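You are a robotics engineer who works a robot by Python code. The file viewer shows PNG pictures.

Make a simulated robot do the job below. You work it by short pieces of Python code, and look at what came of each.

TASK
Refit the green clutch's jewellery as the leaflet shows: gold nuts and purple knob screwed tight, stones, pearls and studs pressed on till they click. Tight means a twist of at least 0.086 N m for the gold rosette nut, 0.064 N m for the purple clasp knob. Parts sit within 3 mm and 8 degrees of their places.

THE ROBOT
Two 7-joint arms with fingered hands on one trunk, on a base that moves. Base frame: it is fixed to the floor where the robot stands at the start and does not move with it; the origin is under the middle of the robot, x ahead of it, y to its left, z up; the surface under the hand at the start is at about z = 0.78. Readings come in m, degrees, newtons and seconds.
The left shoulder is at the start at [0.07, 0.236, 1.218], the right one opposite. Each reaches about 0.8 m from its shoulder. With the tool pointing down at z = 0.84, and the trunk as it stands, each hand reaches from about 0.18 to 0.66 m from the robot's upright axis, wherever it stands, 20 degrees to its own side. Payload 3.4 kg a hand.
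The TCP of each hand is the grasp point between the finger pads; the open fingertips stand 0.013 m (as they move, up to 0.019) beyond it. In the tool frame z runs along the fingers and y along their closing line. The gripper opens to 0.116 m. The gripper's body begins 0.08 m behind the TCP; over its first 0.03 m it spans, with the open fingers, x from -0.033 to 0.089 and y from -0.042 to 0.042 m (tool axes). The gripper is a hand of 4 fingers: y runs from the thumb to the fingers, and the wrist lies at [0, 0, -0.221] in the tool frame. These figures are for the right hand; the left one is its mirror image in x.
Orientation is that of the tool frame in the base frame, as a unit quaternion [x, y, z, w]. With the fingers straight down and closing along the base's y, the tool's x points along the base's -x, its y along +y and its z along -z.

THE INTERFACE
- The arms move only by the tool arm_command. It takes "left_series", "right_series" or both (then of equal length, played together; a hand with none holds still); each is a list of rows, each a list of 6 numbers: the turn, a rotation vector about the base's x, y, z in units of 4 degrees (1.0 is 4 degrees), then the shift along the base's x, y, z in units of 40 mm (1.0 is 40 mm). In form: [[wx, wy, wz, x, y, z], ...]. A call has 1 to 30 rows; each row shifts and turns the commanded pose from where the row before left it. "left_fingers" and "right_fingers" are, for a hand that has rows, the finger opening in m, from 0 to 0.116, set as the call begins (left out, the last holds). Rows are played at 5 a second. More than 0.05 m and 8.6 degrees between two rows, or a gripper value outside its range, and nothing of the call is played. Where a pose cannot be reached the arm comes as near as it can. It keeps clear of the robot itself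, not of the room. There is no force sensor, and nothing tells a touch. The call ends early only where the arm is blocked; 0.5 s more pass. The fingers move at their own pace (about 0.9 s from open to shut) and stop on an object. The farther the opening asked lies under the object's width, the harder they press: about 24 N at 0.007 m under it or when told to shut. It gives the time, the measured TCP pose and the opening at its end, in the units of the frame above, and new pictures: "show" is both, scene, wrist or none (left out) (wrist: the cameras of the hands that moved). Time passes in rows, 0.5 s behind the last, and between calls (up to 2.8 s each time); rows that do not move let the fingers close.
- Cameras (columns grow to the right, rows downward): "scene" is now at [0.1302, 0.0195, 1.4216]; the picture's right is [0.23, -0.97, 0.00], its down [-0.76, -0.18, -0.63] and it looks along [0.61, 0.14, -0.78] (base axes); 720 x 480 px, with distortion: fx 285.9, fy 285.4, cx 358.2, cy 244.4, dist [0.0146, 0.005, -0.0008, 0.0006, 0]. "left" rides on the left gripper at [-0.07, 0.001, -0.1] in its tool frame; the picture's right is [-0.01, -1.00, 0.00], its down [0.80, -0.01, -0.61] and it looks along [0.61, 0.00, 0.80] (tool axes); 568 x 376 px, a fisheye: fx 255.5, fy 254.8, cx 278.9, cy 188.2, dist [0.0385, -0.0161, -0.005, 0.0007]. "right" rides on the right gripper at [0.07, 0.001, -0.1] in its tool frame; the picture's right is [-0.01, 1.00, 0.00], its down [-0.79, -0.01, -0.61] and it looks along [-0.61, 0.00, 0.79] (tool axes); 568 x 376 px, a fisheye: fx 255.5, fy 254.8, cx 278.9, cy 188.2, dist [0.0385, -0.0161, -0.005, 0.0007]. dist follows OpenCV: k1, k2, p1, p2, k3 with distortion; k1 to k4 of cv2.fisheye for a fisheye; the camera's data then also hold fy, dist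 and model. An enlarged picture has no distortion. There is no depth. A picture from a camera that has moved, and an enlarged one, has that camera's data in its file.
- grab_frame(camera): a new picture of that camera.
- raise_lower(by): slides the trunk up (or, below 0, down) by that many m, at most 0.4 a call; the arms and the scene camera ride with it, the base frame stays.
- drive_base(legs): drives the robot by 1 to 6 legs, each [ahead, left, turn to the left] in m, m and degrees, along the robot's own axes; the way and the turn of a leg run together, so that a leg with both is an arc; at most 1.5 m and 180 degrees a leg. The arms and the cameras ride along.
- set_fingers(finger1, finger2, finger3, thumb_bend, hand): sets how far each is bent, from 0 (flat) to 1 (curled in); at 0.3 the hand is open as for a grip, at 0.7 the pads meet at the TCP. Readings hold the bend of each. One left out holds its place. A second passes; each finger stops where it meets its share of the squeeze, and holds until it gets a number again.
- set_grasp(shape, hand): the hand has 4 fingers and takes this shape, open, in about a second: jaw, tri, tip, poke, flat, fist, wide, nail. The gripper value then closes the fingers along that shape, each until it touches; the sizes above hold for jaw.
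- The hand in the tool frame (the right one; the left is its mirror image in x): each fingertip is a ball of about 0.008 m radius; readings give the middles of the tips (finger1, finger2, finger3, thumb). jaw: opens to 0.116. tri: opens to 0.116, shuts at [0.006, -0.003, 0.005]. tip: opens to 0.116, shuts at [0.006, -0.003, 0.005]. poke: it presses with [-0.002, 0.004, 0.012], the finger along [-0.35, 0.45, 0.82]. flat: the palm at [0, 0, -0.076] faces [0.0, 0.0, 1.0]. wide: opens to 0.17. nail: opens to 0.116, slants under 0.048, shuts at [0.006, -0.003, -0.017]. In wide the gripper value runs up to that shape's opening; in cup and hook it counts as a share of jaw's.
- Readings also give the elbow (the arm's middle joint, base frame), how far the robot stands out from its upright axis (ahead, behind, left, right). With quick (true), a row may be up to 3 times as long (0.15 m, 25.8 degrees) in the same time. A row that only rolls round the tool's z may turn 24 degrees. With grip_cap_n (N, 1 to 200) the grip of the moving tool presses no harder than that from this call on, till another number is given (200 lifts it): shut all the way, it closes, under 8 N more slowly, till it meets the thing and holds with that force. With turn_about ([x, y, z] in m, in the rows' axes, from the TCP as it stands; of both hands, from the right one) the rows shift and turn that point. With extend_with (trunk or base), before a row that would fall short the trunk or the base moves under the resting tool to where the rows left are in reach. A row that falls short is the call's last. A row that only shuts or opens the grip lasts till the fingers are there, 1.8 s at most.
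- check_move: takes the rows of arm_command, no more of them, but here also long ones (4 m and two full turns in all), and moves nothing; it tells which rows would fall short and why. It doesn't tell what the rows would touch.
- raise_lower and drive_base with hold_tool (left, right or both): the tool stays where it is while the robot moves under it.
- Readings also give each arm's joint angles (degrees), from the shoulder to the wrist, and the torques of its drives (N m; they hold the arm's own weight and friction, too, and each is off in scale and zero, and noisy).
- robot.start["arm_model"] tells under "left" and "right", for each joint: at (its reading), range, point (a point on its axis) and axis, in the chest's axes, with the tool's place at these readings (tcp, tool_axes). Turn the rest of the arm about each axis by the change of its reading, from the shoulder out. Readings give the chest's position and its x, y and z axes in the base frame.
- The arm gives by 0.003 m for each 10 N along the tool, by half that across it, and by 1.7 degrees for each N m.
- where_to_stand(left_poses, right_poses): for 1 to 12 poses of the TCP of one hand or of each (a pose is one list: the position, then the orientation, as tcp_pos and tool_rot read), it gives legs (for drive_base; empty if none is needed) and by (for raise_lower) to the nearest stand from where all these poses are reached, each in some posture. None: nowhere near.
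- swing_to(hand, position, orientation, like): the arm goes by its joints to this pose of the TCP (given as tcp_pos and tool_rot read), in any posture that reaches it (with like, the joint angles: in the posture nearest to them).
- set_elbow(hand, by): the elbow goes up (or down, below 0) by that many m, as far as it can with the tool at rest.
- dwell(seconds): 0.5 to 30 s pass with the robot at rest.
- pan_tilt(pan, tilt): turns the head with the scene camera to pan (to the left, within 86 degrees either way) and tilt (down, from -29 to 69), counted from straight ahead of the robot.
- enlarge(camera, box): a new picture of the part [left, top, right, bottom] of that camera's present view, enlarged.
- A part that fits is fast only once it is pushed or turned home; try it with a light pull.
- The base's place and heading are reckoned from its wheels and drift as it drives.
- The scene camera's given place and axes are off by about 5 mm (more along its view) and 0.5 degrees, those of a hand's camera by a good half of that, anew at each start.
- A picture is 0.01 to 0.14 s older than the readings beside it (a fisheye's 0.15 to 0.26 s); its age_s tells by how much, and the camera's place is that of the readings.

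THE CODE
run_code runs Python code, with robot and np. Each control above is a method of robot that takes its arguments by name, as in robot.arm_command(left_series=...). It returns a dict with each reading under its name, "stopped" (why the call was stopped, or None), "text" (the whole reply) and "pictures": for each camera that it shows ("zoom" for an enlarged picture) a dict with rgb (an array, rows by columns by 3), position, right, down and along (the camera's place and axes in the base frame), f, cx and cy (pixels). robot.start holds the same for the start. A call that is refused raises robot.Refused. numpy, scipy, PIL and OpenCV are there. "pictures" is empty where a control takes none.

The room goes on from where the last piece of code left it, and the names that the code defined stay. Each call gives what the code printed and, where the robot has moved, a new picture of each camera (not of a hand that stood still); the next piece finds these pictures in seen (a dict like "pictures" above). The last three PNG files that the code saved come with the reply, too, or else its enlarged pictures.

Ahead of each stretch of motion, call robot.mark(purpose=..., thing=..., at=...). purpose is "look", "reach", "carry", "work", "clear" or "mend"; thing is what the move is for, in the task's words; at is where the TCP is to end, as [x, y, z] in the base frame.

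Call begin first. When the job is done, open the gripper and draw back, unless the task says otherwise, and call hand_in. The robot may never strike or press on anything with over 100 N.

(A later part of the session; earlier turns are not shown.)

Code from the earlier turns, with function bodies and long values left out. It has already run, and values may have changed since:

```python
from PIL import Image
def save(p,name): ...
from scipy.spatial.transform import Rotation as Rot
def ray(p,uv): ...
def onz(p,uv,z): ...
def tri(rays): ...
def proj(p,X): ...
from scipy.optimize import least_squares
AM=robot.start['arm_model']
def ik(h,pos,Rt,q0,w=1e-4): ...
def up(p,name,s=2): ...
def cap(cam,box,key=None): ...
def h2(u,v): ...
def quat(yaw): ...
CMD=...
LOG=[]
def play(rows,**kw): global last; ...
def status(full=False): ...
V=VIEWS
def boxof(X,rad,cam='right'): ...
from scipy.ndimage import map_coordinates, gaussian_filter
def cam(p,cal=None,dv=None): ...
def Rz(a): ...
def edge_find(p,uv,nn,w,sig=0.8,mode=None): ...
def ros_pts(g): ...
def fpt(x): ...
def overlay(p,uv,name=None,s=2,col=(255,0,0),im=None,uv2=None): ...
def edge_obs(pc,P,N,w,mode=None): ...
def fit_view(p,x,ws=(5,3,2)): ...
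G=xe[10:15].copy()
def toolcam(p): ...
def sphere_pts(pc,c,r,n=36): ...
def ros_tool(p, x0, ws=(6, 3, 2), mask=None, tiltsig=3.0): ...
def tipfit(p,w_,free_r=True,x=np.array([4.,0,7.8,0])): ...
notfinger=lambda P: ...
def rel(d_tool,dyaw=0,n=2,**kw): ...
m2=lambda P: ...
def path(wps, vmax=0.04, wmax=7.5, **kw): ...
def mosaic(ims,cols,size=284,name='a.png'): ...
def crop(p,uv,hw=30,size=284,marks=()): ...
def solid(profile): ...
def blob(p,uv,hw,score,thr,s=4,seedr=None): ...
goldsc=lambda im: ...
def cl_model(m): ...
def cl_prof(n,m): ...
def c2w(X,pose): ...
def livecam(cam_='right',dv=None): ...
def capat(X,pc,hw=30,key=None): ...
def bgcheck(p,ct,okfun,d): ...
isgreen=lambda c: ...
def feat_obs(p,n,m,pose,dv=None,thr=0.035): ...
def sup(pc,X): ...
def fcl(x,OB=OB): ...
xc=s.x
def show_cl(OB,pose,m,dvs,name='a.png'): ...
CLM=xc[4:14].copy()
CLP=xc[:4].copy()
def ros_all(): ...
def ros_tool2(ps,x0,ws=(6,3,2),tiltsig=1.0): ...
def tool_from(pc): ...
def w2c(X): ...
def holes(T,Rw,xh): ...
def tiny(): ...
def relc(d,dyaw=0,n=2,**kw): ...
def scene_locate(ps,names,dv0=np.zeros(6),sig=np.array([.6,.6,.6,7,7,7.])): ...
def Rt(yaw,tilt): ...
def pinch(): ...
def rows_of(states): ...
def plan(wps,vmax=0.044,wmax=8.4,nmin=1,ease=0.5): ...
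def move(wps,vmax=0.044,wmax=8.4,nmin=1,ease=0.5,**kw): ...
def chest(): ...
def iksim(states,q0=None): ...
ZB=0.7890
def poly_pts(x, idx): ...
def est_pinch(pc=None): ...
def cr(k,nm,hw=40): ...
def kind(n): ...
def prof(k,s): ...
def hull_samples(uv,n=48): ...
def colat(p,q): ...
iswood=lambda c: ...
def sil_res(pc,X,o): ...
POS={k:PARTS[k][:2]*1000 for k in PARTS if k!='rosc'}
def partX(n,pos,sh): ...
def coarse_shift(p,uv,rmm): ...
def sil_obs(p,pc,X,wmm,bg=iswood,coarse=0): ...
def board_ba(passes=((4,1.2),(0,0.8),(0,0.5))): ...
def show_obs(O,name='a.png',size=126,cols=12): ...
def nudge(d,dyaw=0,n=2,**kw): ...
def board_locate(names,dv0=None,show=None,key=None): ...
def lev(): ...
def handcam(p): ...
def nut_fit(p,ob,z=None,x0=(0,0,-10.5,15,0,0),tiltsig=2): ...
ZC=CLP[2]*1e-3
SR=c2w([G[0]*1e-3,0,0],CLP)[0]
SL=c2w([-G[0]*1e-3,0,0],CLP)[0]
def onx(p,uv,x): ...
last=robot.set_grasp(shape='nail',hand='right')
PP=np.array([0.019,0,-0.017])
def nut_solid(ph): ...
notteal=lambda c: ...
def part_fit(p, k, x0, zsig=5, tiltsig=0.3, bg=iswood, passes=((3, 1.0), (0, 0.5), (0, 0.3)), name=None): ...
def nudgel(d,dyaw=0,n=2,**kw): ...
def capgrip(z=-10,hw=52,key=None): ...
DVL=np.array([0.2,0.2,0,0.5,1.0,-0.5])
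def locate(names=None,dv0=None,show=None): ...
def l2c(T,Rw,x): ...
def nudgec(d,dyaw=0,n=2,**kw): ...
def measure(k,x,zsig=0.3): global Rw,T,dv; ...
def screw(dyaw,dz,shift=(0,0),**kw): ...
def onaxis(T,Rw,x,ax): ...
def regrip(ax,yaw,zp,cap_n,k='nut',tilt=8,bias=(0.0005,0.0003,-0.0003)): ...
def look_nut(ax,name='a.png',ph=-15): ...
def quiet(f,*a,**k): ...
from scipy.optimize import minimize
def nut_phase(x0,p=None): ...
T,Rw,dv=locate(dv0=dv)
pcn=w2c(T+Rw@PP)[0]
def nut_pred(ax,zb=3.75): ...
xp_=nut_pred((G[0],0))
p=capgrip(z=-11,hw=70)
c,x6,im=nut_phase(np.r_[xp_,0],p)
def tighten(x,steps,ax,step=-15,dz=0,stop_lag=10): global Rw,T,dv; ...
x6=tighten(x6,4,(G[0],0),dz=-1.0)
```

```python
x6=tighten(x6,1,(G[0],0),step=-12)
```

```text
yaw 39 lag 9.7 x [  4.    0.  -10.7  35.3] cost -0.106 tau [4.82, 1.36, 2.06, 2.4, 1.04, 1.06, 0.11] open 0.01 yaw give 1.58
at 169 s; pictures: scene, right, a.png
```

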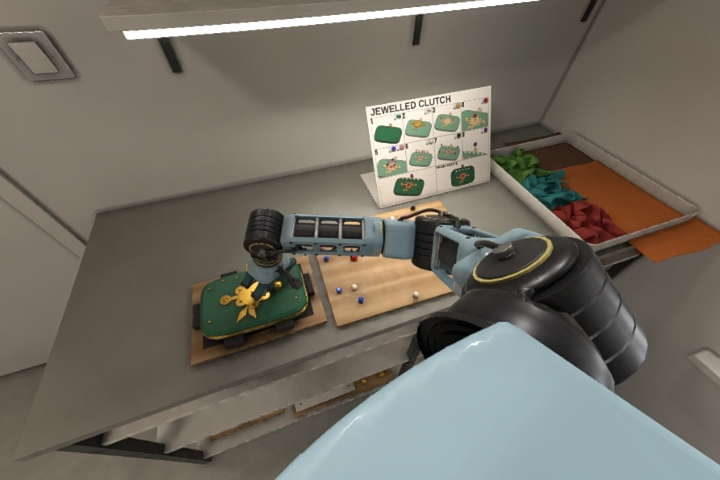

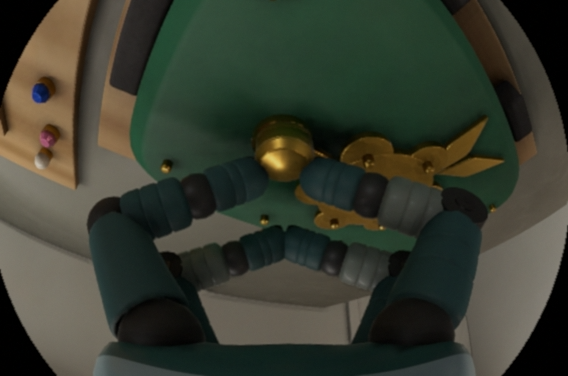

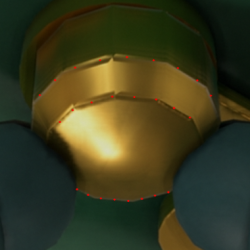

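```python
def axes_world(r):
    m=AM['right'];q=r['right_joint angles'];Rm=np.eye(3);t=np.zeros(3);A=[];Pp=[]
    for i in range(7):
        p=np.array(m['point'][i]);a=np.array(m['axis'][i]);a=a/np.linalg.norm(a);Pp.append(Rm@p+t);A.append(Rm@a)
        Ri=Rot.from_rotvec(a*np.radians(q[i]-m['at'][i])).as_matrix();t=t+Rm@(p-Ri@p);Rm=Rm@Ri
    cp=np.array(r['chest position']);cR=np.array(r['chest axes']).T;tcp=cR@(Rm@np.array(m['tcp'])+t)+cp
    return np.array(A)@cR.T,np.array(Pp)@cR.T+cp+(np.array(r['right_tcp_pos'])-tcp)
def grav_basis(r):
    A,Pp=axes_world(r);tcp=np.array(r['right_tcp_pos']);Rm=Rot.from_quat(r['right_tool_rot']).as_matrix();B=[]
    for X,n in ((Pp[3],3),(Pp[5],5),(tcp,7),(Pp[5],7),(tcp+Rm[:,0]*0.1,7)):
        B.append([A[i]@np.cross(X-Pp[i],[0,0,9.81]) if i<n else 0 for i in range(7)])
    return np.array(B).T
free=[r for c_,r in LOG if r['right_opening']>0.028 and r['right_tcp_pos'][2]>0.812 or (r['time']>34 and r['time']<42)]
SGT=np.array([.7,.7,.5,.5,.1,.1,.05])
Am=np.concatenate([np.c_[grav_basis(r),np.eye(7)]/SGT[:,None] for r in free]);bm=np.concatenate([np.array(r['right_joint torques'])/SGT for r in free])
GM=np.linalg.lstsq(Am,bm,rcond=None)[0];print(len(free),GM,((Am@GM-bm).reshape(-1,7)*SGT).std(0))
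def wrench(r,X=None):
    A,Pp=axes_world(r);d=np.array(r['right_joint torques'])-np.c_[grav_basis(r),np.eye(7)]@GM
    if X is None:X=np.array(r['right_tcp_pos'])+Rot.from_quat(r['right_tool_rot']).as_matrix()@PP
    J=np.c_[np.cross(A,X-Pp),A[:,2]];sg=np.array([1,1,.7,.7,.12,.12,.045]);w=np.linalg.lstsq(J/sg[:,None],d/sg,rcond=None)[0]
    return w
for c_,r in LOG[-22:]: print(r['time'],round(c_['yaw']),r['right_opening'],r['right_joint torques'][6],np.round(wrench(r,SR+[0,0,0.014]),3))
tiny()
```

```text
26 [  2.4059 -46.3505   0.3868  47.7282   0.0439   0.4201   0.1173  -0.2233   0.1653   0.0318  -0.0318  -0.0674] [0.666  0.4791 0.4304 0.3243 0.0901 0.0973 0.048 ]
142.1 314 0.0308 -0.09 [-0.002 -0.055 -0.126  0.021]
143.8 314 0.0113 -0.06 [ 0.2    0.077 -0.004 -0.004]
144.7 299 0.0107 -0.05 [-0.418 -0.848 -0.483 -0.036]
146.0 274 0.0107 0.07 [ 0.562 -0.077  0.202 -0.132]
147.7 229 0.0106 -0.04 [ 1.17   2.087 -5.886 -0.038]
149.0 209 0.0102 0.04 [ 0.748 -0.658 -3.349 -0.09 ]
150.3 189 0.0101 0.02 [-0.322 -1.623 -3.98  -0.061]
151.5 169 0.0098 -0.01 [ 1.019  0.269 -3.902 -0.066]
152.6 149 0.0098 0.0 [ 1.608 -0.325 -3.27  -0.071]
153.6 129 0.0099 -0.04 [ 1.345  0.692 -5.214 -0.05 ]
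154.7 109 0.0099 0.04 [-0.241 -0.485 -4.85  -0.095]
155.8 88 0.0106 0.03 [-0.179 -1.078 -5.282 -0.086]
157.1 67 0.0106 -0.09 [-0.855 -0.652 -3.703  0.035]
158.4 67 0.0295 -0.06 [-0.276 -0.205  0.601  0.   ]
160.6 126 0.0298 -0.06 [ 0.224 -0.444 -0.457 -0.   ]
162.9 126 0.0109 -0.05 [-0.215 -0.971  2.472 -0.001]
163.9 111 0.0106 0.01 [-0.002 -0.713 -4.701 -0.065]
164.7 96 0.0105 0.02 [ 0.296 -1.05  -4.534 -0.081]
165.7 81 0.0101 0.01 [ 0.885 -0.79  -5.543 -0.09 ]
166.8 66 0.0101 0.1 [ 0.778  0.007 -8.413 -0.176]
167.9 51 0.0102 0.2 [-2.221 -2.105 -6.96  -0.267]
168.7 39 0.01 0.11 [-6.057 -3.653 -6.63  -0.159]
at 169 s; pictures: t.png
```

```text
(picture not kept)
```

```python
robot.mark(purpose='clear',thing='gold nut',at=list(CMD['pos']+[0,0,0.04]))
p0=pinch();play([[0,0,0,0,0,0.08]],right_fingers=0.032)
move([(p0+[0,0,0.018],41,15),(p0+[0.004,-0.02,0.045],52,10)]);status()
cp,cR=chest()
for dzc in (0.08,0.12,0.16):
    print(dzc)
    for n,yaw in (('nut2',160),('nut2',250),('black2',160),('black2',60),('pink2',180),('black1',180),('pearl1',180),('pearl5',180),('black4',180)):
        R1=Rt(yaw,2);X=np.r_[POS[n]*1e-3,ZB+0.007];q,e=ik('right',cR.T@(X-R1@PP-(cp-[0,0,dzc])),cR.T@R1,np.array([60,90,-80,60,-90,80,-50.]));print(' ',n,yaw,np.round(q),round(e,3))
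    for X,yaw in ((SL+[0,0,.04],340),(SL+[0,0,0.012],190),(SL+[0,0,0.012],15),(c2w([-0.0954,0.043,0.04],CLP)[0],200),(c2w([0,0.088,0.03],CLP)[0],200)):
        R1=Rt(yaw,8);q,e=ik('right',cR.T@(X-R1@PP-(cp-[0,0,dzc])),cR.T@R1,np.array([65,25,-75,70,-110,90,175-yaw]));print('  cl',yaw,np.round(q),round(e,3))
T,Rw,dv=locate(dv0=DVL)
p=cap('right',[200,20,420,200],'ro1');p['dv']=dv;save(p,'a.png')
```

```text
t 171.3 stop None tcp [0.6194 0.4004 0.874 ] yaw 52.0 err mm [0.7 1.6 1.6] deg [ 0.07 -0.17 -0.11] open 0.032
  q [42.1, 41.1, -50.8, 99.7, -127.3, 88.4, 112.3] tau [11.18, 2.09, 5.59, 3.26, -0.03, -0.25, -0.2]
0.08
  nut2 160 [ 56.  82. -79.  51. -78.  71. -73.] 0.0
  nut2 250 [  55.   78.  -77.   43.  -81.   71. -167.] 0.0
  black2 160 [ 64.  62. -77.  31. -87.  77. -73.] 0.0
  black2 60 [ 68.  51. -77.  11. -87.  74.  19.] 0.024
  pink2 180 [ 61.  74. -78.  57. -87.  74. -78.] 0.0
  black1 180 [ 65.  64. -79.  61. -93.  77. -63.] 0.0
  pearl1 180 [ 69.  49. -81.  67. -98.  79. -43.] 0.0
  pearl5 180 [  56.  111.  -94.  135. -107.   57.  -32.] 0.0
  black4 180 [  59.  122. -100.  116.  -90.   52.  -66.] 0.0
  cl 340 [  74.   16.  -77.   71. -115.   94. -168.] 0.0
  cl 190 [  70.   14.  -73.   64. -105.   94.  -22.] 0.0
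  cl 15 [  71.   17.  -77.   71. -117.   87.  157.] 0.0
  cl 200 [  78.   -2.  -72.   32. -106.   95.  -47.] 0.0
  cl 200 [  74.   18.  -72.   50. -105.   96.  -49.] 0.0
0.12
  nut2 160 [ 60.  86. -78.  56. -81.  76. -71.] 0.0
  nut2 250 [  60.   83.  -77.   48.  -84.   76. -165.] 0.0
  black2 160 [ 68.  68. -77.  39. -89.  81. -69.] 0.0
  black2 60 [ 72.  58. -77.  22. -90.  80.  24.] 0.0
  pink2 180 [ 65.  77. -77.  61. -89.  79. -76.] 0.0
  black1 180 [ 69.  66. -78.  65. -94.  82. -61.] 0.0
  pearl1 180 [ 72.  52. -80.  70. -97.  84. -41.] 0.0
  pearl5 180 [  59.  117.  -89.  139. -100.   63.  -35.] 0.0
  black4 180 [ 62. 127. -95. 120. -88.  60. -68.] 0.0
  cl 340 [  78.   17.  -75.   72. -113.   98. -168.] 0.0
  cl 190 [  73.   15.  -71.   67. -103.   99.  -21.] 0.0
  cl 15 [  74.   18.  -75.   73. -115.   92.  158.] 0.0
  cl 200 [  82.   -1.  -71.   35. -105.   99.  -45.] 0.0
  cl 200 [  78.   19.  -71.   52. -103.  101.  -48.] 0.0
0.16
  nut2 160 [ 65.  88. -75.  59. -84.  82. -69.] 0.0
  nut2 250 [  65.   85.  -75.   52.  -88.   82. -163.] 0.0
  black2 160 [ 73.  70. -76.  43. -92.  87. -67.] 0.0
  black2 60 [ 76.  62. -77.  30. -92.  84.  28.] 0.0
  pink2 180 [ 69.  79. -75.  64. -91.  85. -75.] 0.0
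  black1 180 [ 73.  68. -76.  68. -94.  87. -60.] 0.0
  pearl1 180 [ 76.  53. -79.  73. -97.  89. -40.] 0.0
  pearl5 180 [ 63. 121. -84. 141. -93.  70. -38.] 0.0
  black4 180 [ 66. 131. -90. 122. -85.  68. -70.] 0.0
  cl 340 [  81.   16.  -74.   72. -110.  102. -168.] 0.0
  cl 190 [  76.   15.  -70.   68. -101.  103.  -19.] 0.0
  cl 15 [  78.   18.  -74.   74. -112.   96.  158.] 0.0
  cl 200 [  85.   -1.  -70.   35. -103.  103.  -45.] 0.0
  cl 200 [  81.   19.  -69.   53. -102.  105.  -47.] 0.0
locate ['P1', 'P2', 'P3', 'FR', 'NR'] dv [ 0.01  0.03  1.31  0.96  2.69 -1.15] sd [0.13 0.07 0.13] cost 44.4 pinch-cmd [ 2.8  3.8 -0.1] rot [ 0.28 -0.1   1.28]
at 171 s; pictures: scene, right, a.png
```

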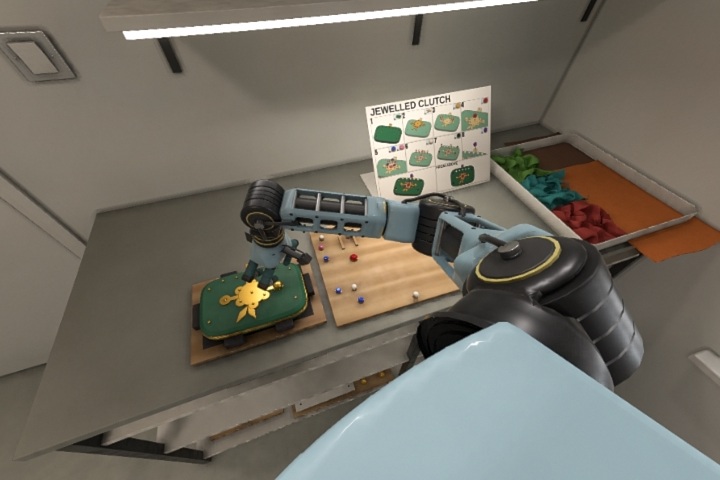

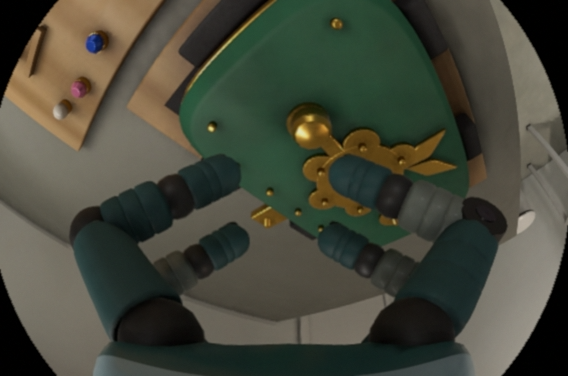

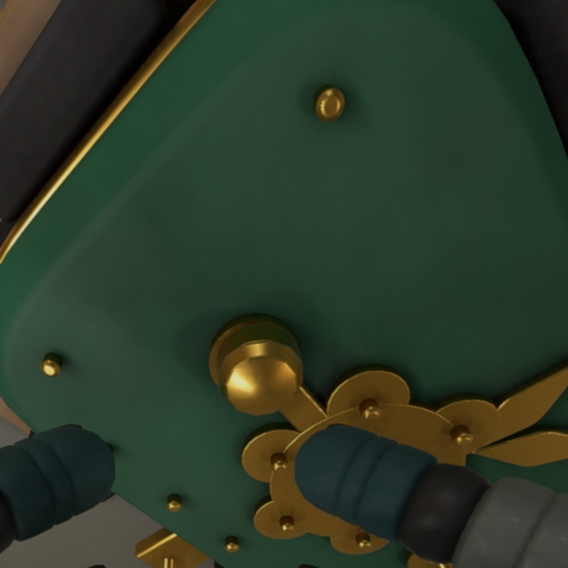

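```python
N2=np.r_[POS['nut2']*1e-3,ZB]
robot.mark(purpose='reach',thing='gold nut',at=list(N2+[0,0,-0.008]))
last=robot.raise_lower(by=-0.11,hold_tool='right');status(True)
move([([0.63,0.30,0.885],80,7),([0.725,-0.06,0.855],200,2),(N2+[-0.001,-0.0015,0.028],215,2)]);status(True)
p=capgrip(z=-28,hw=55);c,x,im=nut_phase(np.array([0,0,-28.5,0]),p);print(c,x)
x,im=part_fit(p,'nut',x,name='a.png')
```

```text
t 173.5 stop None tcp [0.6193 0.4    0.8742] yaw 52.0 err mm [0.6 1.2 1.8] deg [ 0.07 -0.17 -0.11] open 0.032
  q [51.1, 40.7, -44.3, 105.1, -119.7, 103.3, 114.7] tau [11.97, 1.36, 5.55, 2.41, -0.06, -0.2, -0.06]
  tips [[0.019, 0.0238, -0.018], [-0.019, 0.0227, -0.0184], [-0.0186, -0.0242, -0.0179], [0.0195, -0.0232, -0.0171]] bend [0.62, 0.63, 0.63, 0.48] chest [0.0897, 0.3103, 1.1082] base [0.0883, 0.3087, 30.4]
t 179.0 stop None tcp [ 0.7341 -0.1207  0.7991] yaw 215.0 err mm [ 2.4 -2.3 -1.6] deg [-0.27  0.2   0.06] open 0.032
  q [31.2, 83.4, -40.8, 52.1, -90.1, 80.7, -128.3] tau [5.54, 12.73, 4.57, 0.22, -0.02, -0.05, 0.03]
  tips [[0.019, 0.0238, -0.018], [-0.0193, 0.0235, -0.0181], [-0.0186, -0.0242, -0.0179], [0.0195, -0.0232, -0.0171]] bend [0.62, 0.63, 0.63, 0.48] chest [0.0897, 0.3088, 1.1101] base [0.0883, 0.3087, 30.4]
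-0.04 [  0.0205   0.5484 -28.5681   8.4779   0.       0.    ]
fit nut [  0.28   3.6  -25.51   3.57   0.04  -0.03] n 48 cost 12.2
at 179 s; pictures: scene, right, left, a.png
```

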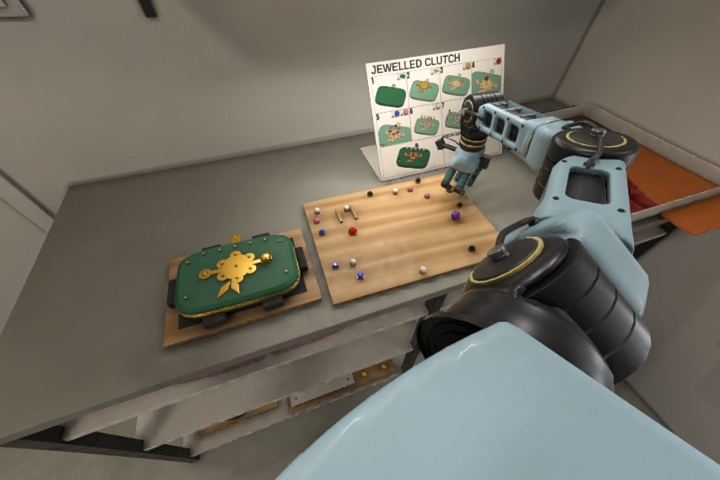

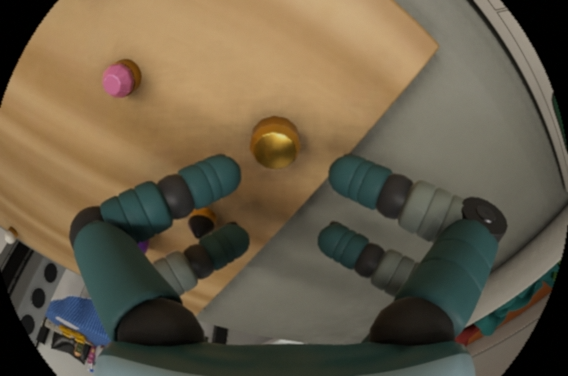

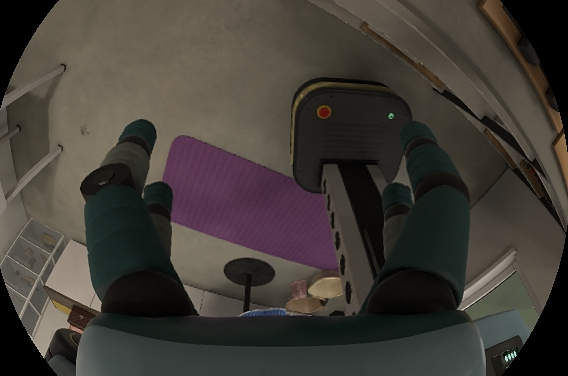

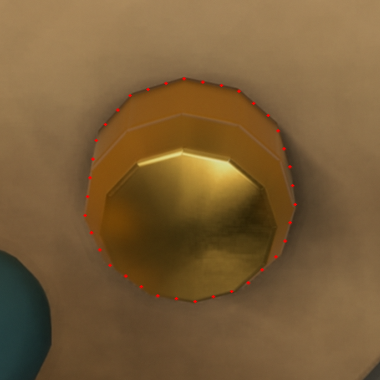

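```python
def descend(k,x,dyaw=0,bg=iswood,zt=-8.0,over=2.0,x_want=(-0.2,-0.4)):
    # two steps: beside the part, then nails onto the board
    nudgel([x[0]-x_want[0],x[1]-x_want[1],x[2]+13.0],dyaw,n=3);status()
    x1,i1=part_fit(capgrip(z=-12,hw=60),k,[0,0,-13,x[3]-dyaw,0,0],bg=bg)
    nudgel([x1[0]-x_want[0],x1[1]-x_want[1],x1[2]-zt-over],n=2);status()
    x2,i2=part_fit(capgrip(z=-8,hw=60),k,[0,0,zt,x1[3],0,0],bg=bg);return x2,[i1,i2]
x2,ims=descend('nut',x,-11.4);print(wrench(last));mosaic(ims,2,300)
```

```text
t 180.8 stop None tcp [ 0.7287 -0.1107  0.7889] yaw 203.6 err mm [0.8 0.8 0.7] deg [-0.13  0.43  0.41] open 0.032
  q [29.2, 83.8, -41.6, 54.4, -88.3, 79.1, -115.5] tau [6.22, 13.04, 5.09, 0.07, -0.05, 0.08, 0.02]
fit nut [ -0.87  -2.59 -13.9   15.87  -0.05  -0.05] n 48 cost 12.4
t 181.4 stop None tcp [ 0.7281 -0.1114  0.7831] yaw 203.6 err mm [-0.1  2.3  2.8] deg [-0.02  0.46  0.41] open 0.0318
  q [29.0, 83.2, -41.7, 53.6, -88.3, 78.6, -116.0] tau [5.62, 12.48, 4.42, -0.44, 0.03, -0.11, -0.05]
fit nut [  0.01  -3.11 -10.5   12.67   0.11   0.03] n 48 cost 6.9
[ 0.3878 -0.1737 -1.5777 -0.0146]
at 181 s; pictures: scene, right, a.png
```

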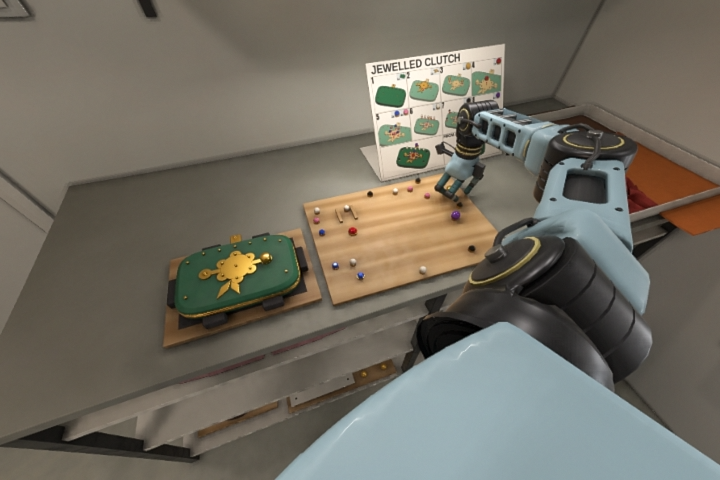

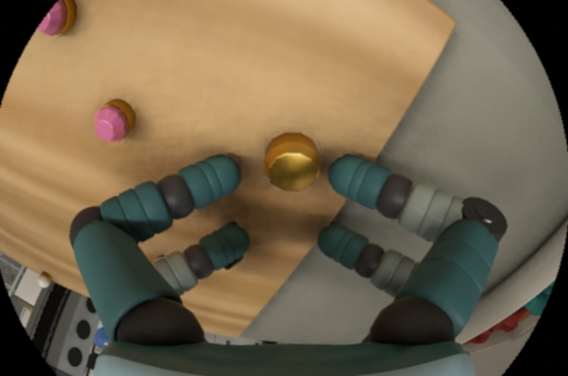

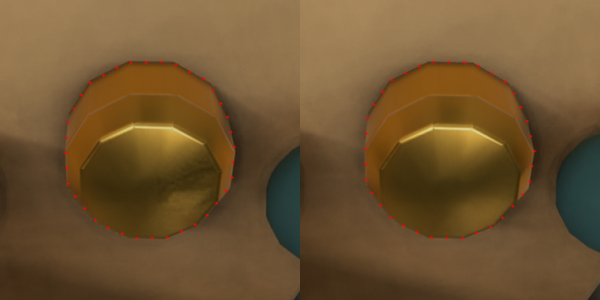

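```python
print(CMD,PP)
robot.mark(purpose='reach',thing='gold nut',at=list(N2+[0,0,-0.008]))
nudgel([0.1,-2.6,-4.0],n=2);status()
x2,i2=part_fit(capgrip(z=-8,hw=60),'nut',[0,0,-8.3,14,0,0]);print(wrench(last));Image.fromarray(i2).save('a.png')
```

```text
{'pos': array([ 0.7282, -0.1137,  0.7803]), 'R': array([[ 0.9158,  0.4003, -0.032 ],
       [ 0.4001, -0.9164, -0.014 ],
       [-0.0349,  0.    , -0.9994]]), 'yaw': np.float64(203.6), 'tilt': np.float64(2.0)} [ 0.019  0.    -0.017]
t 182.2 stop None tcp [ 0.7297 -0.1136  0.7829] yaw 203.6 err mm [0.4 2.5 6.6] deg [0.14 0.25 0.3 ] open 0.0321
  q [29.1, 82.7, -41.6, 52.5, -88.4, 78.4, -116.8] tau [4.08, 10.71, 2.79, -1.15, -0.46, -0.3, 0.07]
fit nut [-0.04 -1.53 -8.3  13.76 -0.04 -0.04] n 48 cost 11.2
[ 1.5551 -2.5319 -8.0646 -0.0827]
at 182 s; pictures: scene, a.png
```

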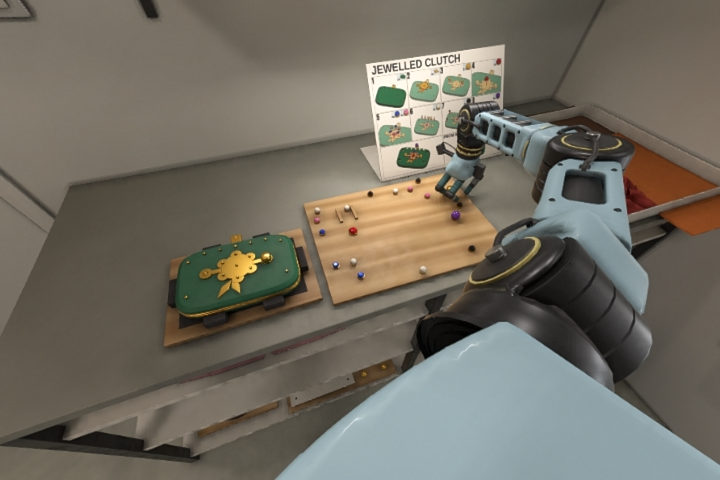

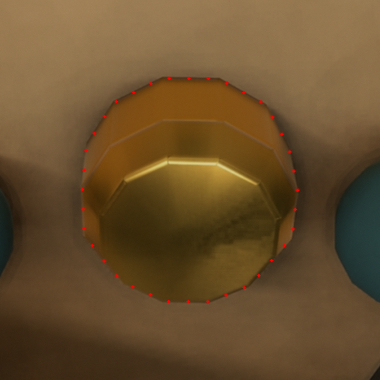

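```python
def grab(k,x,cap_n=5,lift=19):
    play([[0]*6]*4,right_fingers=0.0,grip_cap_n=cap_n)
    xa,i1=part_fit(capgrip(hw=62),k,x,zsig=0.5,tiltsig=2,passes=((2,0.8),(0,0.5),(0,0.3)));print(last['right_fingertips'])
    return xa,i1
def lift(k,xa,dz=19):
    nudge([0,0,dz],n=3);status()
    return part_fit(capgrip(hw=62),k,xa,zsig=0.5,tiltsig=2,passes=((0,0.8),(0,0.5),(0,0.3)))
xa,i1=grab('nut',x2)
robot.mark(purpose='carry',thing='gold nut',at=list(SL+[0,0,0.0]))
x3,i2=lift('nut',xa);mosaic([i1,i2],2,300)
```

```text
fit nut [-0.24 -0.16 -8.05 14.43  1.49  0.6 ] n 34 cost 6.0
[[0.0183, 0.0179, -0.0185], [-0.0195, 0.0055, -0.0165], [-0.0195, -0.007, -0.0177], [0.0186, -0.0175, -0.0181]]
t 184.8 stop None tcp [ 0.7302 -0.1149  0.7942] yaw 203.6 err mm [ 0.9  1.2 -1.1] deg [-0.09  0.21  0.3 ] open 0.0121
  q [29.3, 84.6, -41.2, 54.4, -87.9, 79.6, -115.9] tau [6.94, 11.88, 5.18, 0.01, 0.01, 0.08, -0.04]
fit nut [ 0.11 -0.16 -8.26 14.51 -0.05 -2.16] n 33 cost 5.7
at 185 s; pictures: scene, right, a.png
```

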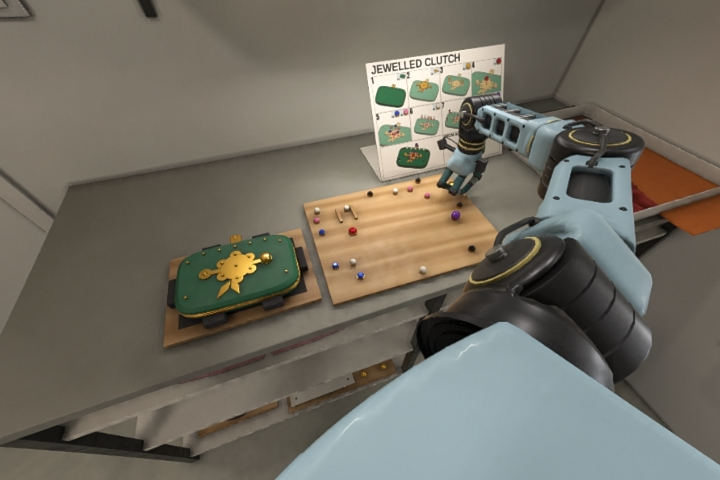

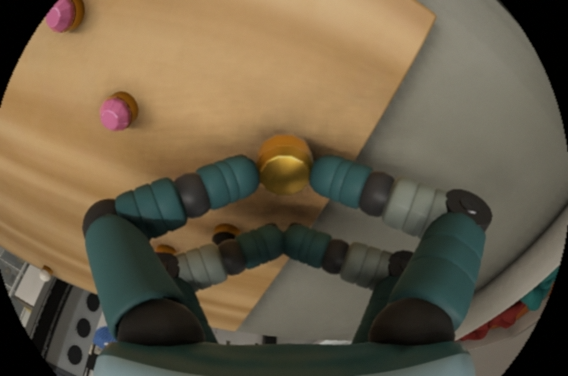

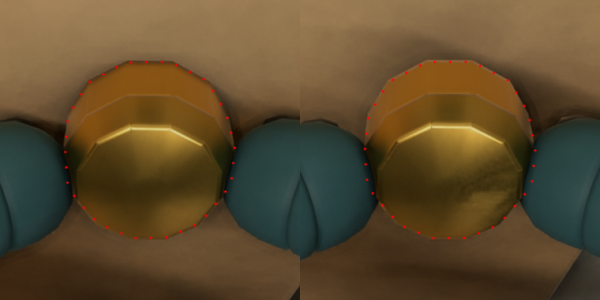

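```python
OFF=np.array([-0.0010,-0.0028,0.0008])
wps=[([0.725,-0.07,0.845],212,2),([0.66,0.22,0.875],275,2),(SL+[0.003,-0.03,0.043],328,2),(SL+OFF+[0,0,0.028],335,2)]
st,rows=plan(wps);print(len(rows),robot.check_move(right_series=rows.tolist())['text'][:300] if len(rows)<=30 else '')
move(wps);status()
dv=DVL.copy();x5,c,im=measure('nut',np.r_[x3[:2],-8.3,x3[3],0,0]);Image.fromarray(im).save('a.png')
```

```text
21 every row is in reach
right fingertips at the last pose, as now bent (base frame): [[0.6, 0.538, 0.862], [0.63, 0.512, 0.863], [0.625, 0.501, 0.863], [0.587, 0.507, 0.862]]
t 190.5 stop None tcp [0.608  0.5162 0.8449] yaw 335.0 err mm [-2.6  2.8  1.8] deg [-0.34 -0.39 -0.18] open 0.0
  q [73.8, 17.6, -72.1, 71.0, -111.4, 97.3, -164.8] tau [15.97, 0.53, 5.56, 2.32, 0.12, 0.1, 0.0]
locate ['P0', 'NL', 'NR'] dv [-0.29  0.09  1.33 -0.34  4.35 -1.48] sd [0.04 0.05 0.21] cost 9.9 pinch-cmd [-3.1  6.9 -0.1] rot [-0.6  -0.29  1.19]
fit nut [-0.53 -0.1  -8.31 13.38  0.68 -0.02] n 19 cost 7.4
base in clutch frame [-64.38  -3.18  20.37]
at 191 s; pictures: scene, right, a.png
```

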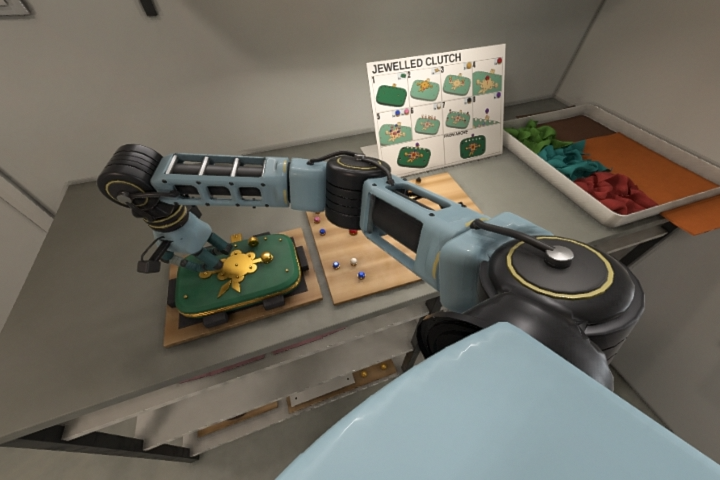

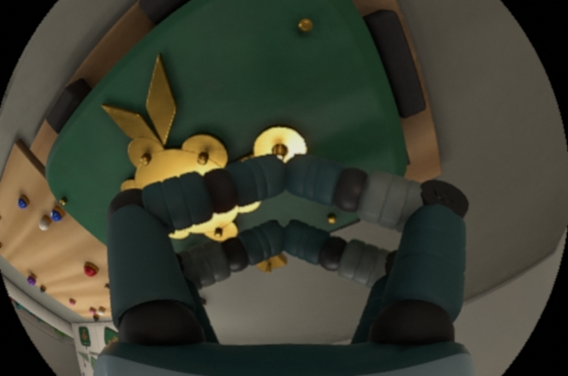

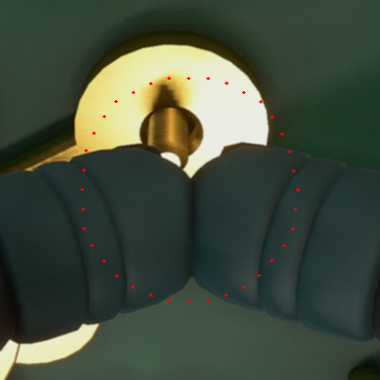

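```python
c=cap('scene',[215,215,315,285],'lost1');up(c,'a.png')
b=cap('scene',[165,170,460,350]);save(b,'b.png')
```

```text
at 191 s; pictures: a.png, b.png
```

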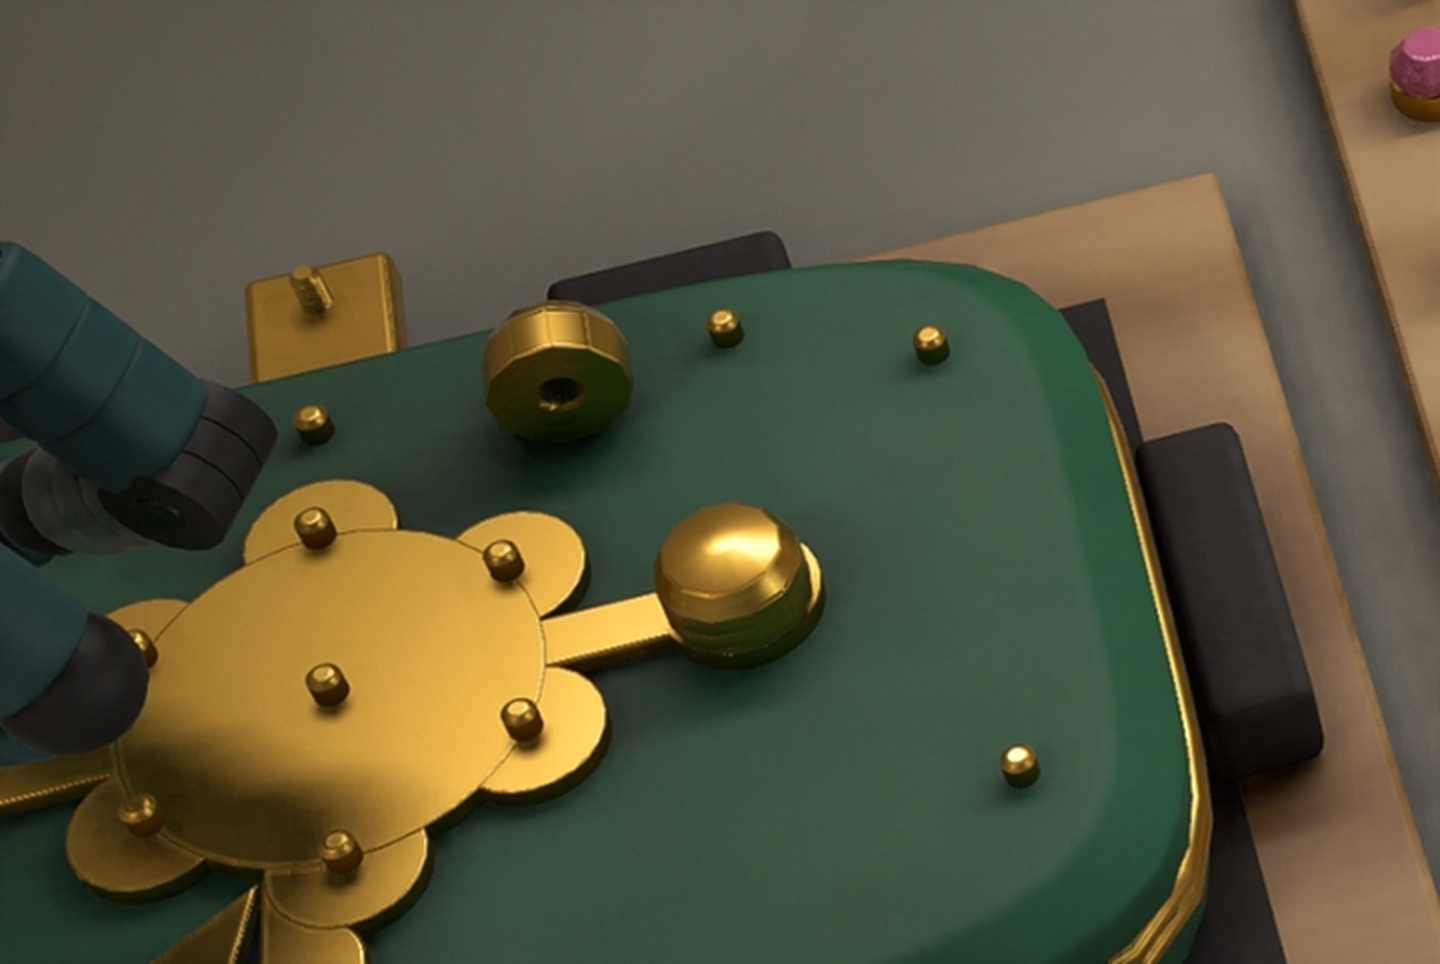

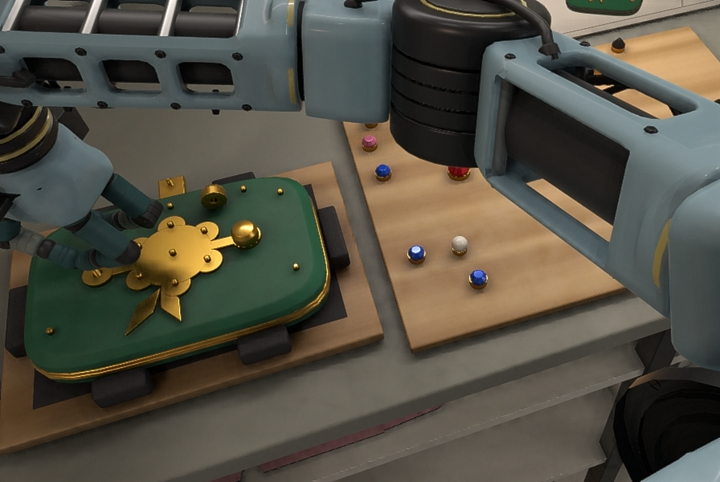

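```python
def scene_fit(ps,sp,dv0=None):
    Xs=c2w(np.array([cl_model(CLM)[n]*1e-3+[0,0,0.0042] for n in sp]),CLP);us=np.array(list(sp.values()))
    d0=np.array([-0.2,-0.38,0.4,-2.8,-3,7]) if dv0 is None else dv0
    s=least_squares(lambda d:np.r_[(proj(cam(ps,None,d),Xs)-us).ravel()/0.5,(d-d0)/np.array([.2,.2,.3,3,3,2.])],d0);print('scene dv',s.x,'res',np.abs(s.fun[:2*len(sp)]).max()*0.5);return cam(ps,None,s.x)
pcs=scene_fit(V['lost1'],{'P2':h2(311,419),'P4':h2(724,323),'FR':h2(930,340),'NR':h2(1019,761)})
def lying(x):
    # x: base-face centre (clutch mm), azimuth of the hole's facing direction (clutch deg), pitch, roll
    M=Rz(x[3])@Rot.from_euler('y',-90+x[4],degrees=True).as_matrix()
    return c2w(nut_solid(15+x[5])@M.T+np.array(x[:3])*1e-3,CLP)
hc=w2c(onz(pcs,h2(561,392),ZC+0.01065))[0];print('hole',hc)
x=np.r_[hc[:2],10.65,-90,0,0]
for w in (1.2,0.6,0.4):
    o=sil_obs(V['lost1'],pcs,lying(x),w,bg=lambda c:np.ones(len(c),bool))
    x=least_squares(lambda y:np.r_[sil_res(pcs,lying(y),o),(y[2]-10.65)/0.2,y[4:]/2,(proj(pcs,c2w(y[:3]*1e-3,CLP))[0]-h2(561,392))/0.7],x,loss='cauchy').x
print(x);xl=x
uv=proj(pcs,lying(x));Image.fromarray(crop(V['lost1'],uv.mean(0),70,420,marks=uv)).save('a.png')
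p15=cam(V['c15c'],None,xc[20:26])
KT,e=tri([ray(p15,(281.5,30)),ray(pcs,h2(302,273))]);print('clasp stud top',w2c(KT),e)
print('tab corner',w2c(tri([ray(pcs,h2(318,308)),(KT,np.array([0,0,1.]))])[0]))
for nm,uvv in (('ros c',(325,680)),('ros 90',(314,521)),('ros 30',(502,554)),('ros 330',(520,713)),('ros 270',(340,845)),('ros 210',(139,809))):print(nm,w2c(onz(pcs,h2(*uvv),ZC+0.0085)))
```

```text
scene dv [-0.396  -0.4723  1.3282 -0.4961 -6.3038  7.1362] res 0.6126683361104597
hole [39.1334 44.5248 10.65  ]
[ 39.045   44.3748  10.6312 -89.5453  -0.4204  -0.803 ]
clasp stud top [[ 0.0307 91.4577  2.3787]] [0.00010891448473187655, 0.00010891448473189036]
tab corner [[-0.1023 91.4241 -6.2831]]
ros c [[0.0018 0.5496 8.5   ]]
ros 90 [[ 0.2629 32.0439  8.5   ]]
ros 30 [[27.056  16.4813  8.5   ]]
ros 330 [[ 26.9401 -14.6598   8.5   ]]
ros 270 [[  0.2368 -30.2676   8.5   ]]
ros 210 [[-26.9696 -14.7291   8.5   ]]
at 191 s; pictures: a.png
```

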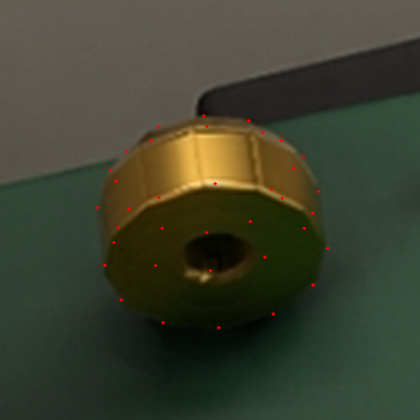

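```python
PP1=np.array([0.019,0,-0.017]);PP2=np.array([-0.019,0,-0.017])
def cw(x,y,z): return c2w(np.array([x,y,z])*1e-3,CLP)[0]
PP=PP2.copy()
robot.mark(purpose='mend',thing='gold nut',at=list(cw(39,66,-7)))
move([(pinch()+[0,-0.005,0.022],325,1),(cw(35,45,48)+OFF,215,-4),(cw(39,47.5,30)+OFF,184.4,-5)],right_fingers=0.033);status()
T,Rw,dv=locate(dv0=DVL);print(w2c(T+Rw@PP))
p=cap('right',[225,150,345,270],'ly1');pc=cam(p,None,dv);uv=proj(pc,lying(xl));_=overlay(p,uv,'a.png',s=1)
```

```text
t 195.6 stop None tcp [0.6688 0.4291 0.8477] yaw 184.4 err mm [0.7 1.2 1.6] deg [-0.21  0.52  0.07] open 0.0326
  q [62.1, 29.8, -54.4, 80.0, -122.5, 102.6, -26.0] tau [13.95, 0.74, 5.56, 3.05, -0.02, -0.04, -0.04]
locate ['P0', 'P4', 'FR', 'NR'] dv [ 0.25  0.2   1.91  2.24  3.22 -0.66] sd [0.05 0.1  0.11] cost 68.1 pinch-cmd [4.4 4.8 0.4] rot [-0.1   0.73  2.03]
[[37.2395 51.0657 31.1749]]
at 196 s; pictures: scene, right, a.png
```

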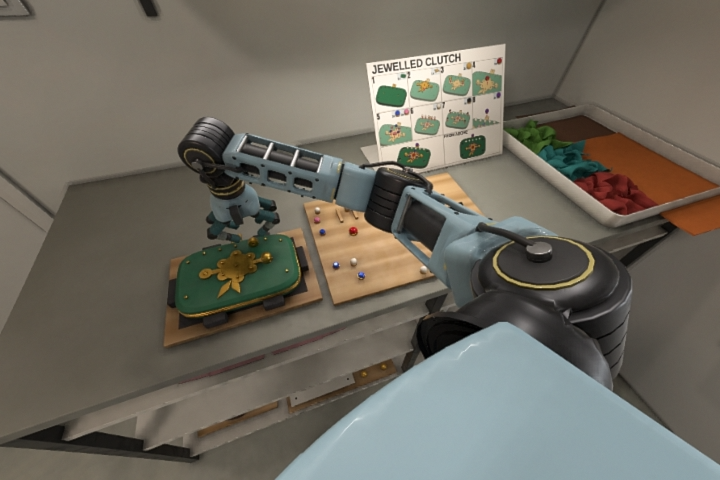

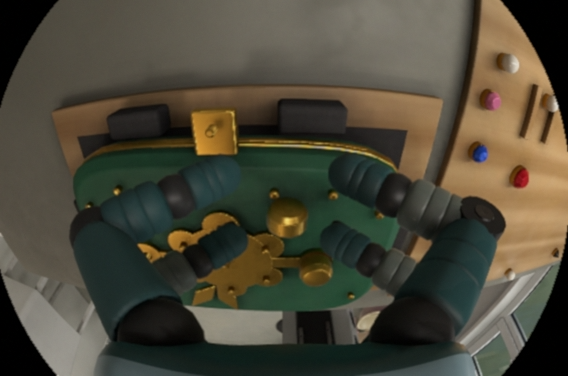

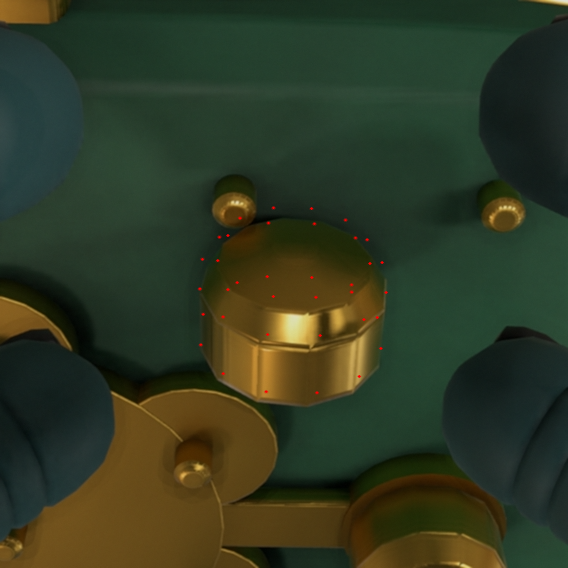

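```python
def recenter(dyaw,dxy=(0,0),about=(0,0)):
    global CLP
    a=cw(about[0],about[1],0);CLP=CLP.copy();CLP[3]+=dyaw;CLP[:2]+=(a-cw(about[0],about[1],0))[:2]*1000+np.array(dxy)
recenter(-0.9,(0,-1.0),(30,0));DVS=np.array([.3,.3,1.0,2.5,2.5,1.5]);print(CLP)
SR=cw(G[0],0,0);SL=cw(-G[0],0,0)
T,Rw,dv=locate(['P0','P3','P4','FR','NR'],dv0=[0.2,0.2,1,1,2,-0.6],show='b.png');print(w2c(T+Rw@PP))
pcs=scene_fit(V['lost1'],{'P2':h2(311,419),'P4':h2(724,323),'FR':h2(930,340),'NR':h2(1019,761)})
pc=cam(V['ly1'],None,dv);x=xl+[0,-2,0,0,0,0];anyb=lambda c:np.ones(len(c),bool)
for w in (1.2,0.6,0.4):
    o=sil_obs(V['ly1'],pc,lying(x),w,bg=anyb);o2=sil_obs(V['lost1'],pcs,lying(x),w,bg=anyb)
    x=least_squares(lambda y:np.r_[sil_res(pc,lying(y),o),sil_res(pcs,lying(y),o2),(y[2]-10.8)/0.3,y[4]/2,y[5]/15],x,loss='cauchy').x
print(x);xl=x;uv=proj(pc,lying(x));uv2=proj(pcs,lying(x));mosaic([crop(V['ly1'],uv.mean(0),130,400,marks=uv),crop(V['lost1'],uv2.mean(0),55,400,marks=uv2)],2,400)
```

```text
[598.9212 463.4465 830.5945 -86.5057]
locate ['P0', 'P4', 'FR', 'NR'] dv [ 0.2   0.13  1.04  2.23  1.18 -0.58] sd [0.05 0.1  0.11] cost 62.7 pinch-cmd [4.4 3.1 0.4] rot [-0.14  0.66  1.16]
[[37.1821 51.0874 31.2341]]
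scene dv [-0.2607 -0.4583  0.5426 -1.7635 -3.0631  6.5832] res 0.46259473889938363
[ 39.1904  43.3408  11.5391 -89.3064   0.4659   1.4416]
at 196 s; pictures: b.png, a.png
```

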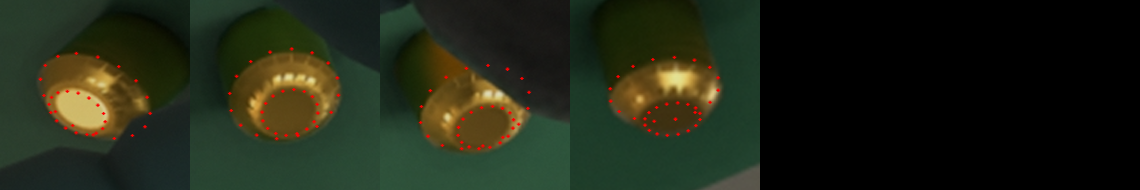

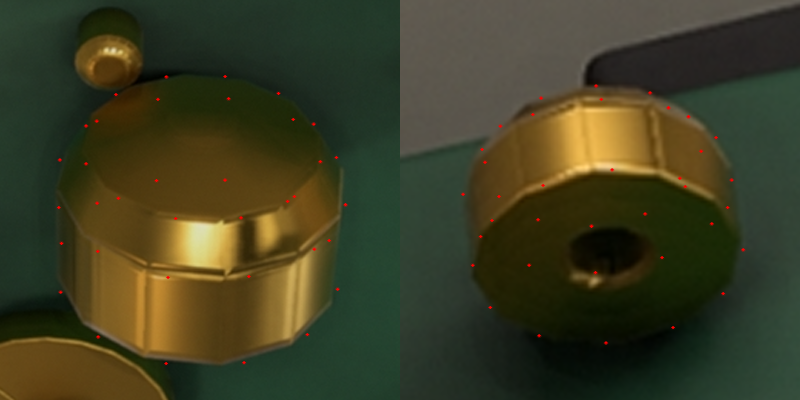

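```python
def pinch_c(): return w2c(T+Rw@PP)[0]
tg=np.array([39.1,47.3,9.6])
nudgec(tg+[0,0,6]-pinch_c(),n=3);status()
T,Rw,dv=locate(['P0','P1','P3','P4','FR','NR','FL'],dv0=dv);print(pinch_c())
p=cap('right',[225,170,345,290],'ly2');pc=cam(p,None,dv);uv=proj(pc,lying(xl));_=overlay(p,uv,'a.png',s=1)
```

```text
t 196.7 stop None tcp [0.6656 0.4258 0.8319] yaw 184.4 err mm [1.1 0.  1.4] deg [-0.33  0.4   0.06] open 0.0326
  q [60.2, 30.6, -55.1, 81.1, -123.0, 100.9, -25.4] tau [13.51, 1.56, 4.99, 2.83, -0.06, -0.14, -0.03]
locate ['P0', 'P4', 'NR'] dv [ 0.2   0.36  0.46  3.82  1.2  -0.12] sd [0.08 0.08 0.14] cost 17.0 pinch-cmd [4.2 2.8 0.7] rot [-0.11  0.8   0.54]
[39.345  47.1273 15.8538]
at 197 s; pictures: scene, right, a.png
```

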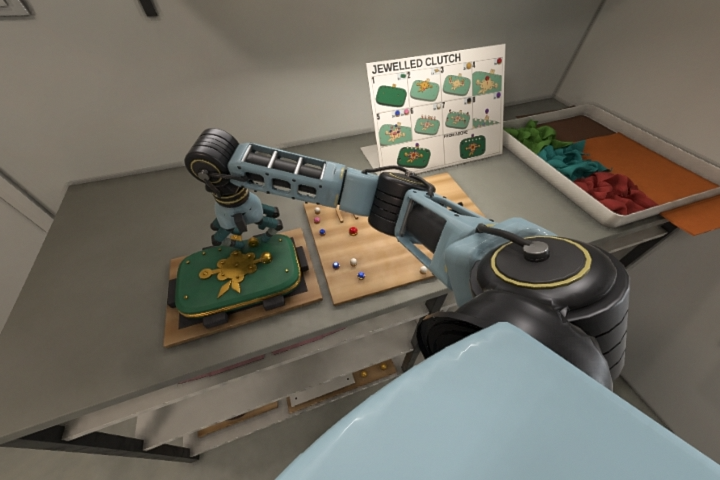

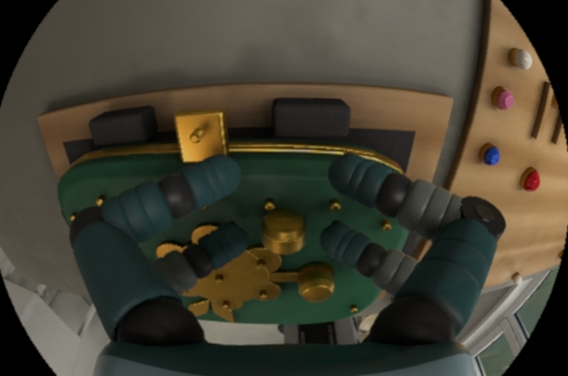

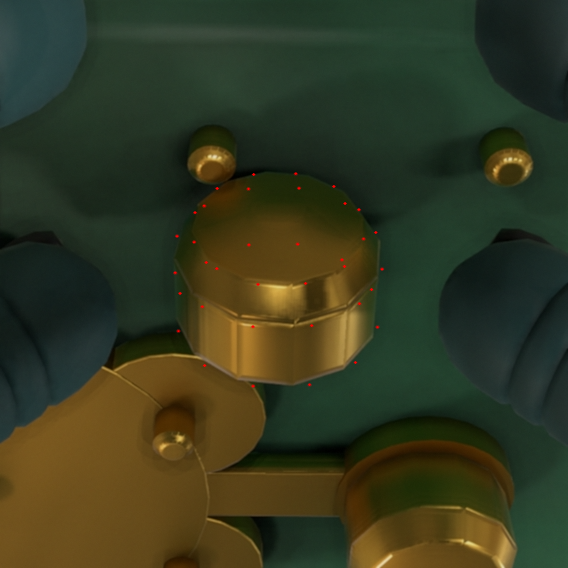

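```python
nudgec(tg-pinch_c(),n=2);status()
play([[0]*6]*4,right_fingers=0.0,grip_cap_n=6);status(True)
p=cap('right',[225,180,345,300],'ly3')
nudge([0,0,18],n=3);status()
p2=cap('right',[225,180,345,300],'ly4');mosaic([p['rgb'],p2['rgb']],2,450)
```

```text
t 197.4 stop None tcp [0.6666 0.4266 0.8257] yaw 184.4 err mm [2.  0.6 1.5] deg [-0.21  0.52  0.07] open 0.0326
  q [59.9, 30.5, -55.3, 80.8, -123.2, 100.3, -25.6] tau [13.48, 0.54, 4.98, 2.92, -0.09, -0.1, -0.02]
t 199.5 stop None tcp [0.6667 0.4265 0.8254] yaw 184.4 err mm [2.1 0.5 1.2] deg [-0.21  0.52  0.07] open 0.0041
  q [59.8, 30.5, -55.3, 80.8, -123.2, 100.3, -25.6] tau [14.47, 1.15, 5.64, 2.99, -0.06, -0.06, -0.1]
  tips [[0.0188, 0.007, -0.0175], [-0.0191, 0.0159, -0.0181], [-0.0192, -0.0174, -0.0179], [0.0186, -0.0045, -0.0177]] bend [0.76, 0.7, 0.7, 0.55] chest [0.0885, 0.3107, 1.1085] base [0.0883, 0.3087, 30.4]
t 200.6 stop None tcp [0.6651 0.4267 0.8453] yaw 184.4 err mm [0.5 0.7 3.1] deg [-0.21  0.52  0.07] open 0.0041
  q [61.4, 30.7, -54.7, 81.7, -122.2, 102.4, -25.1] tau [14.61, 0.45, 5.59, 2.88, 0.02, 0.06, 0.0]
at 201 s; pictures: scene, right, a.png
```

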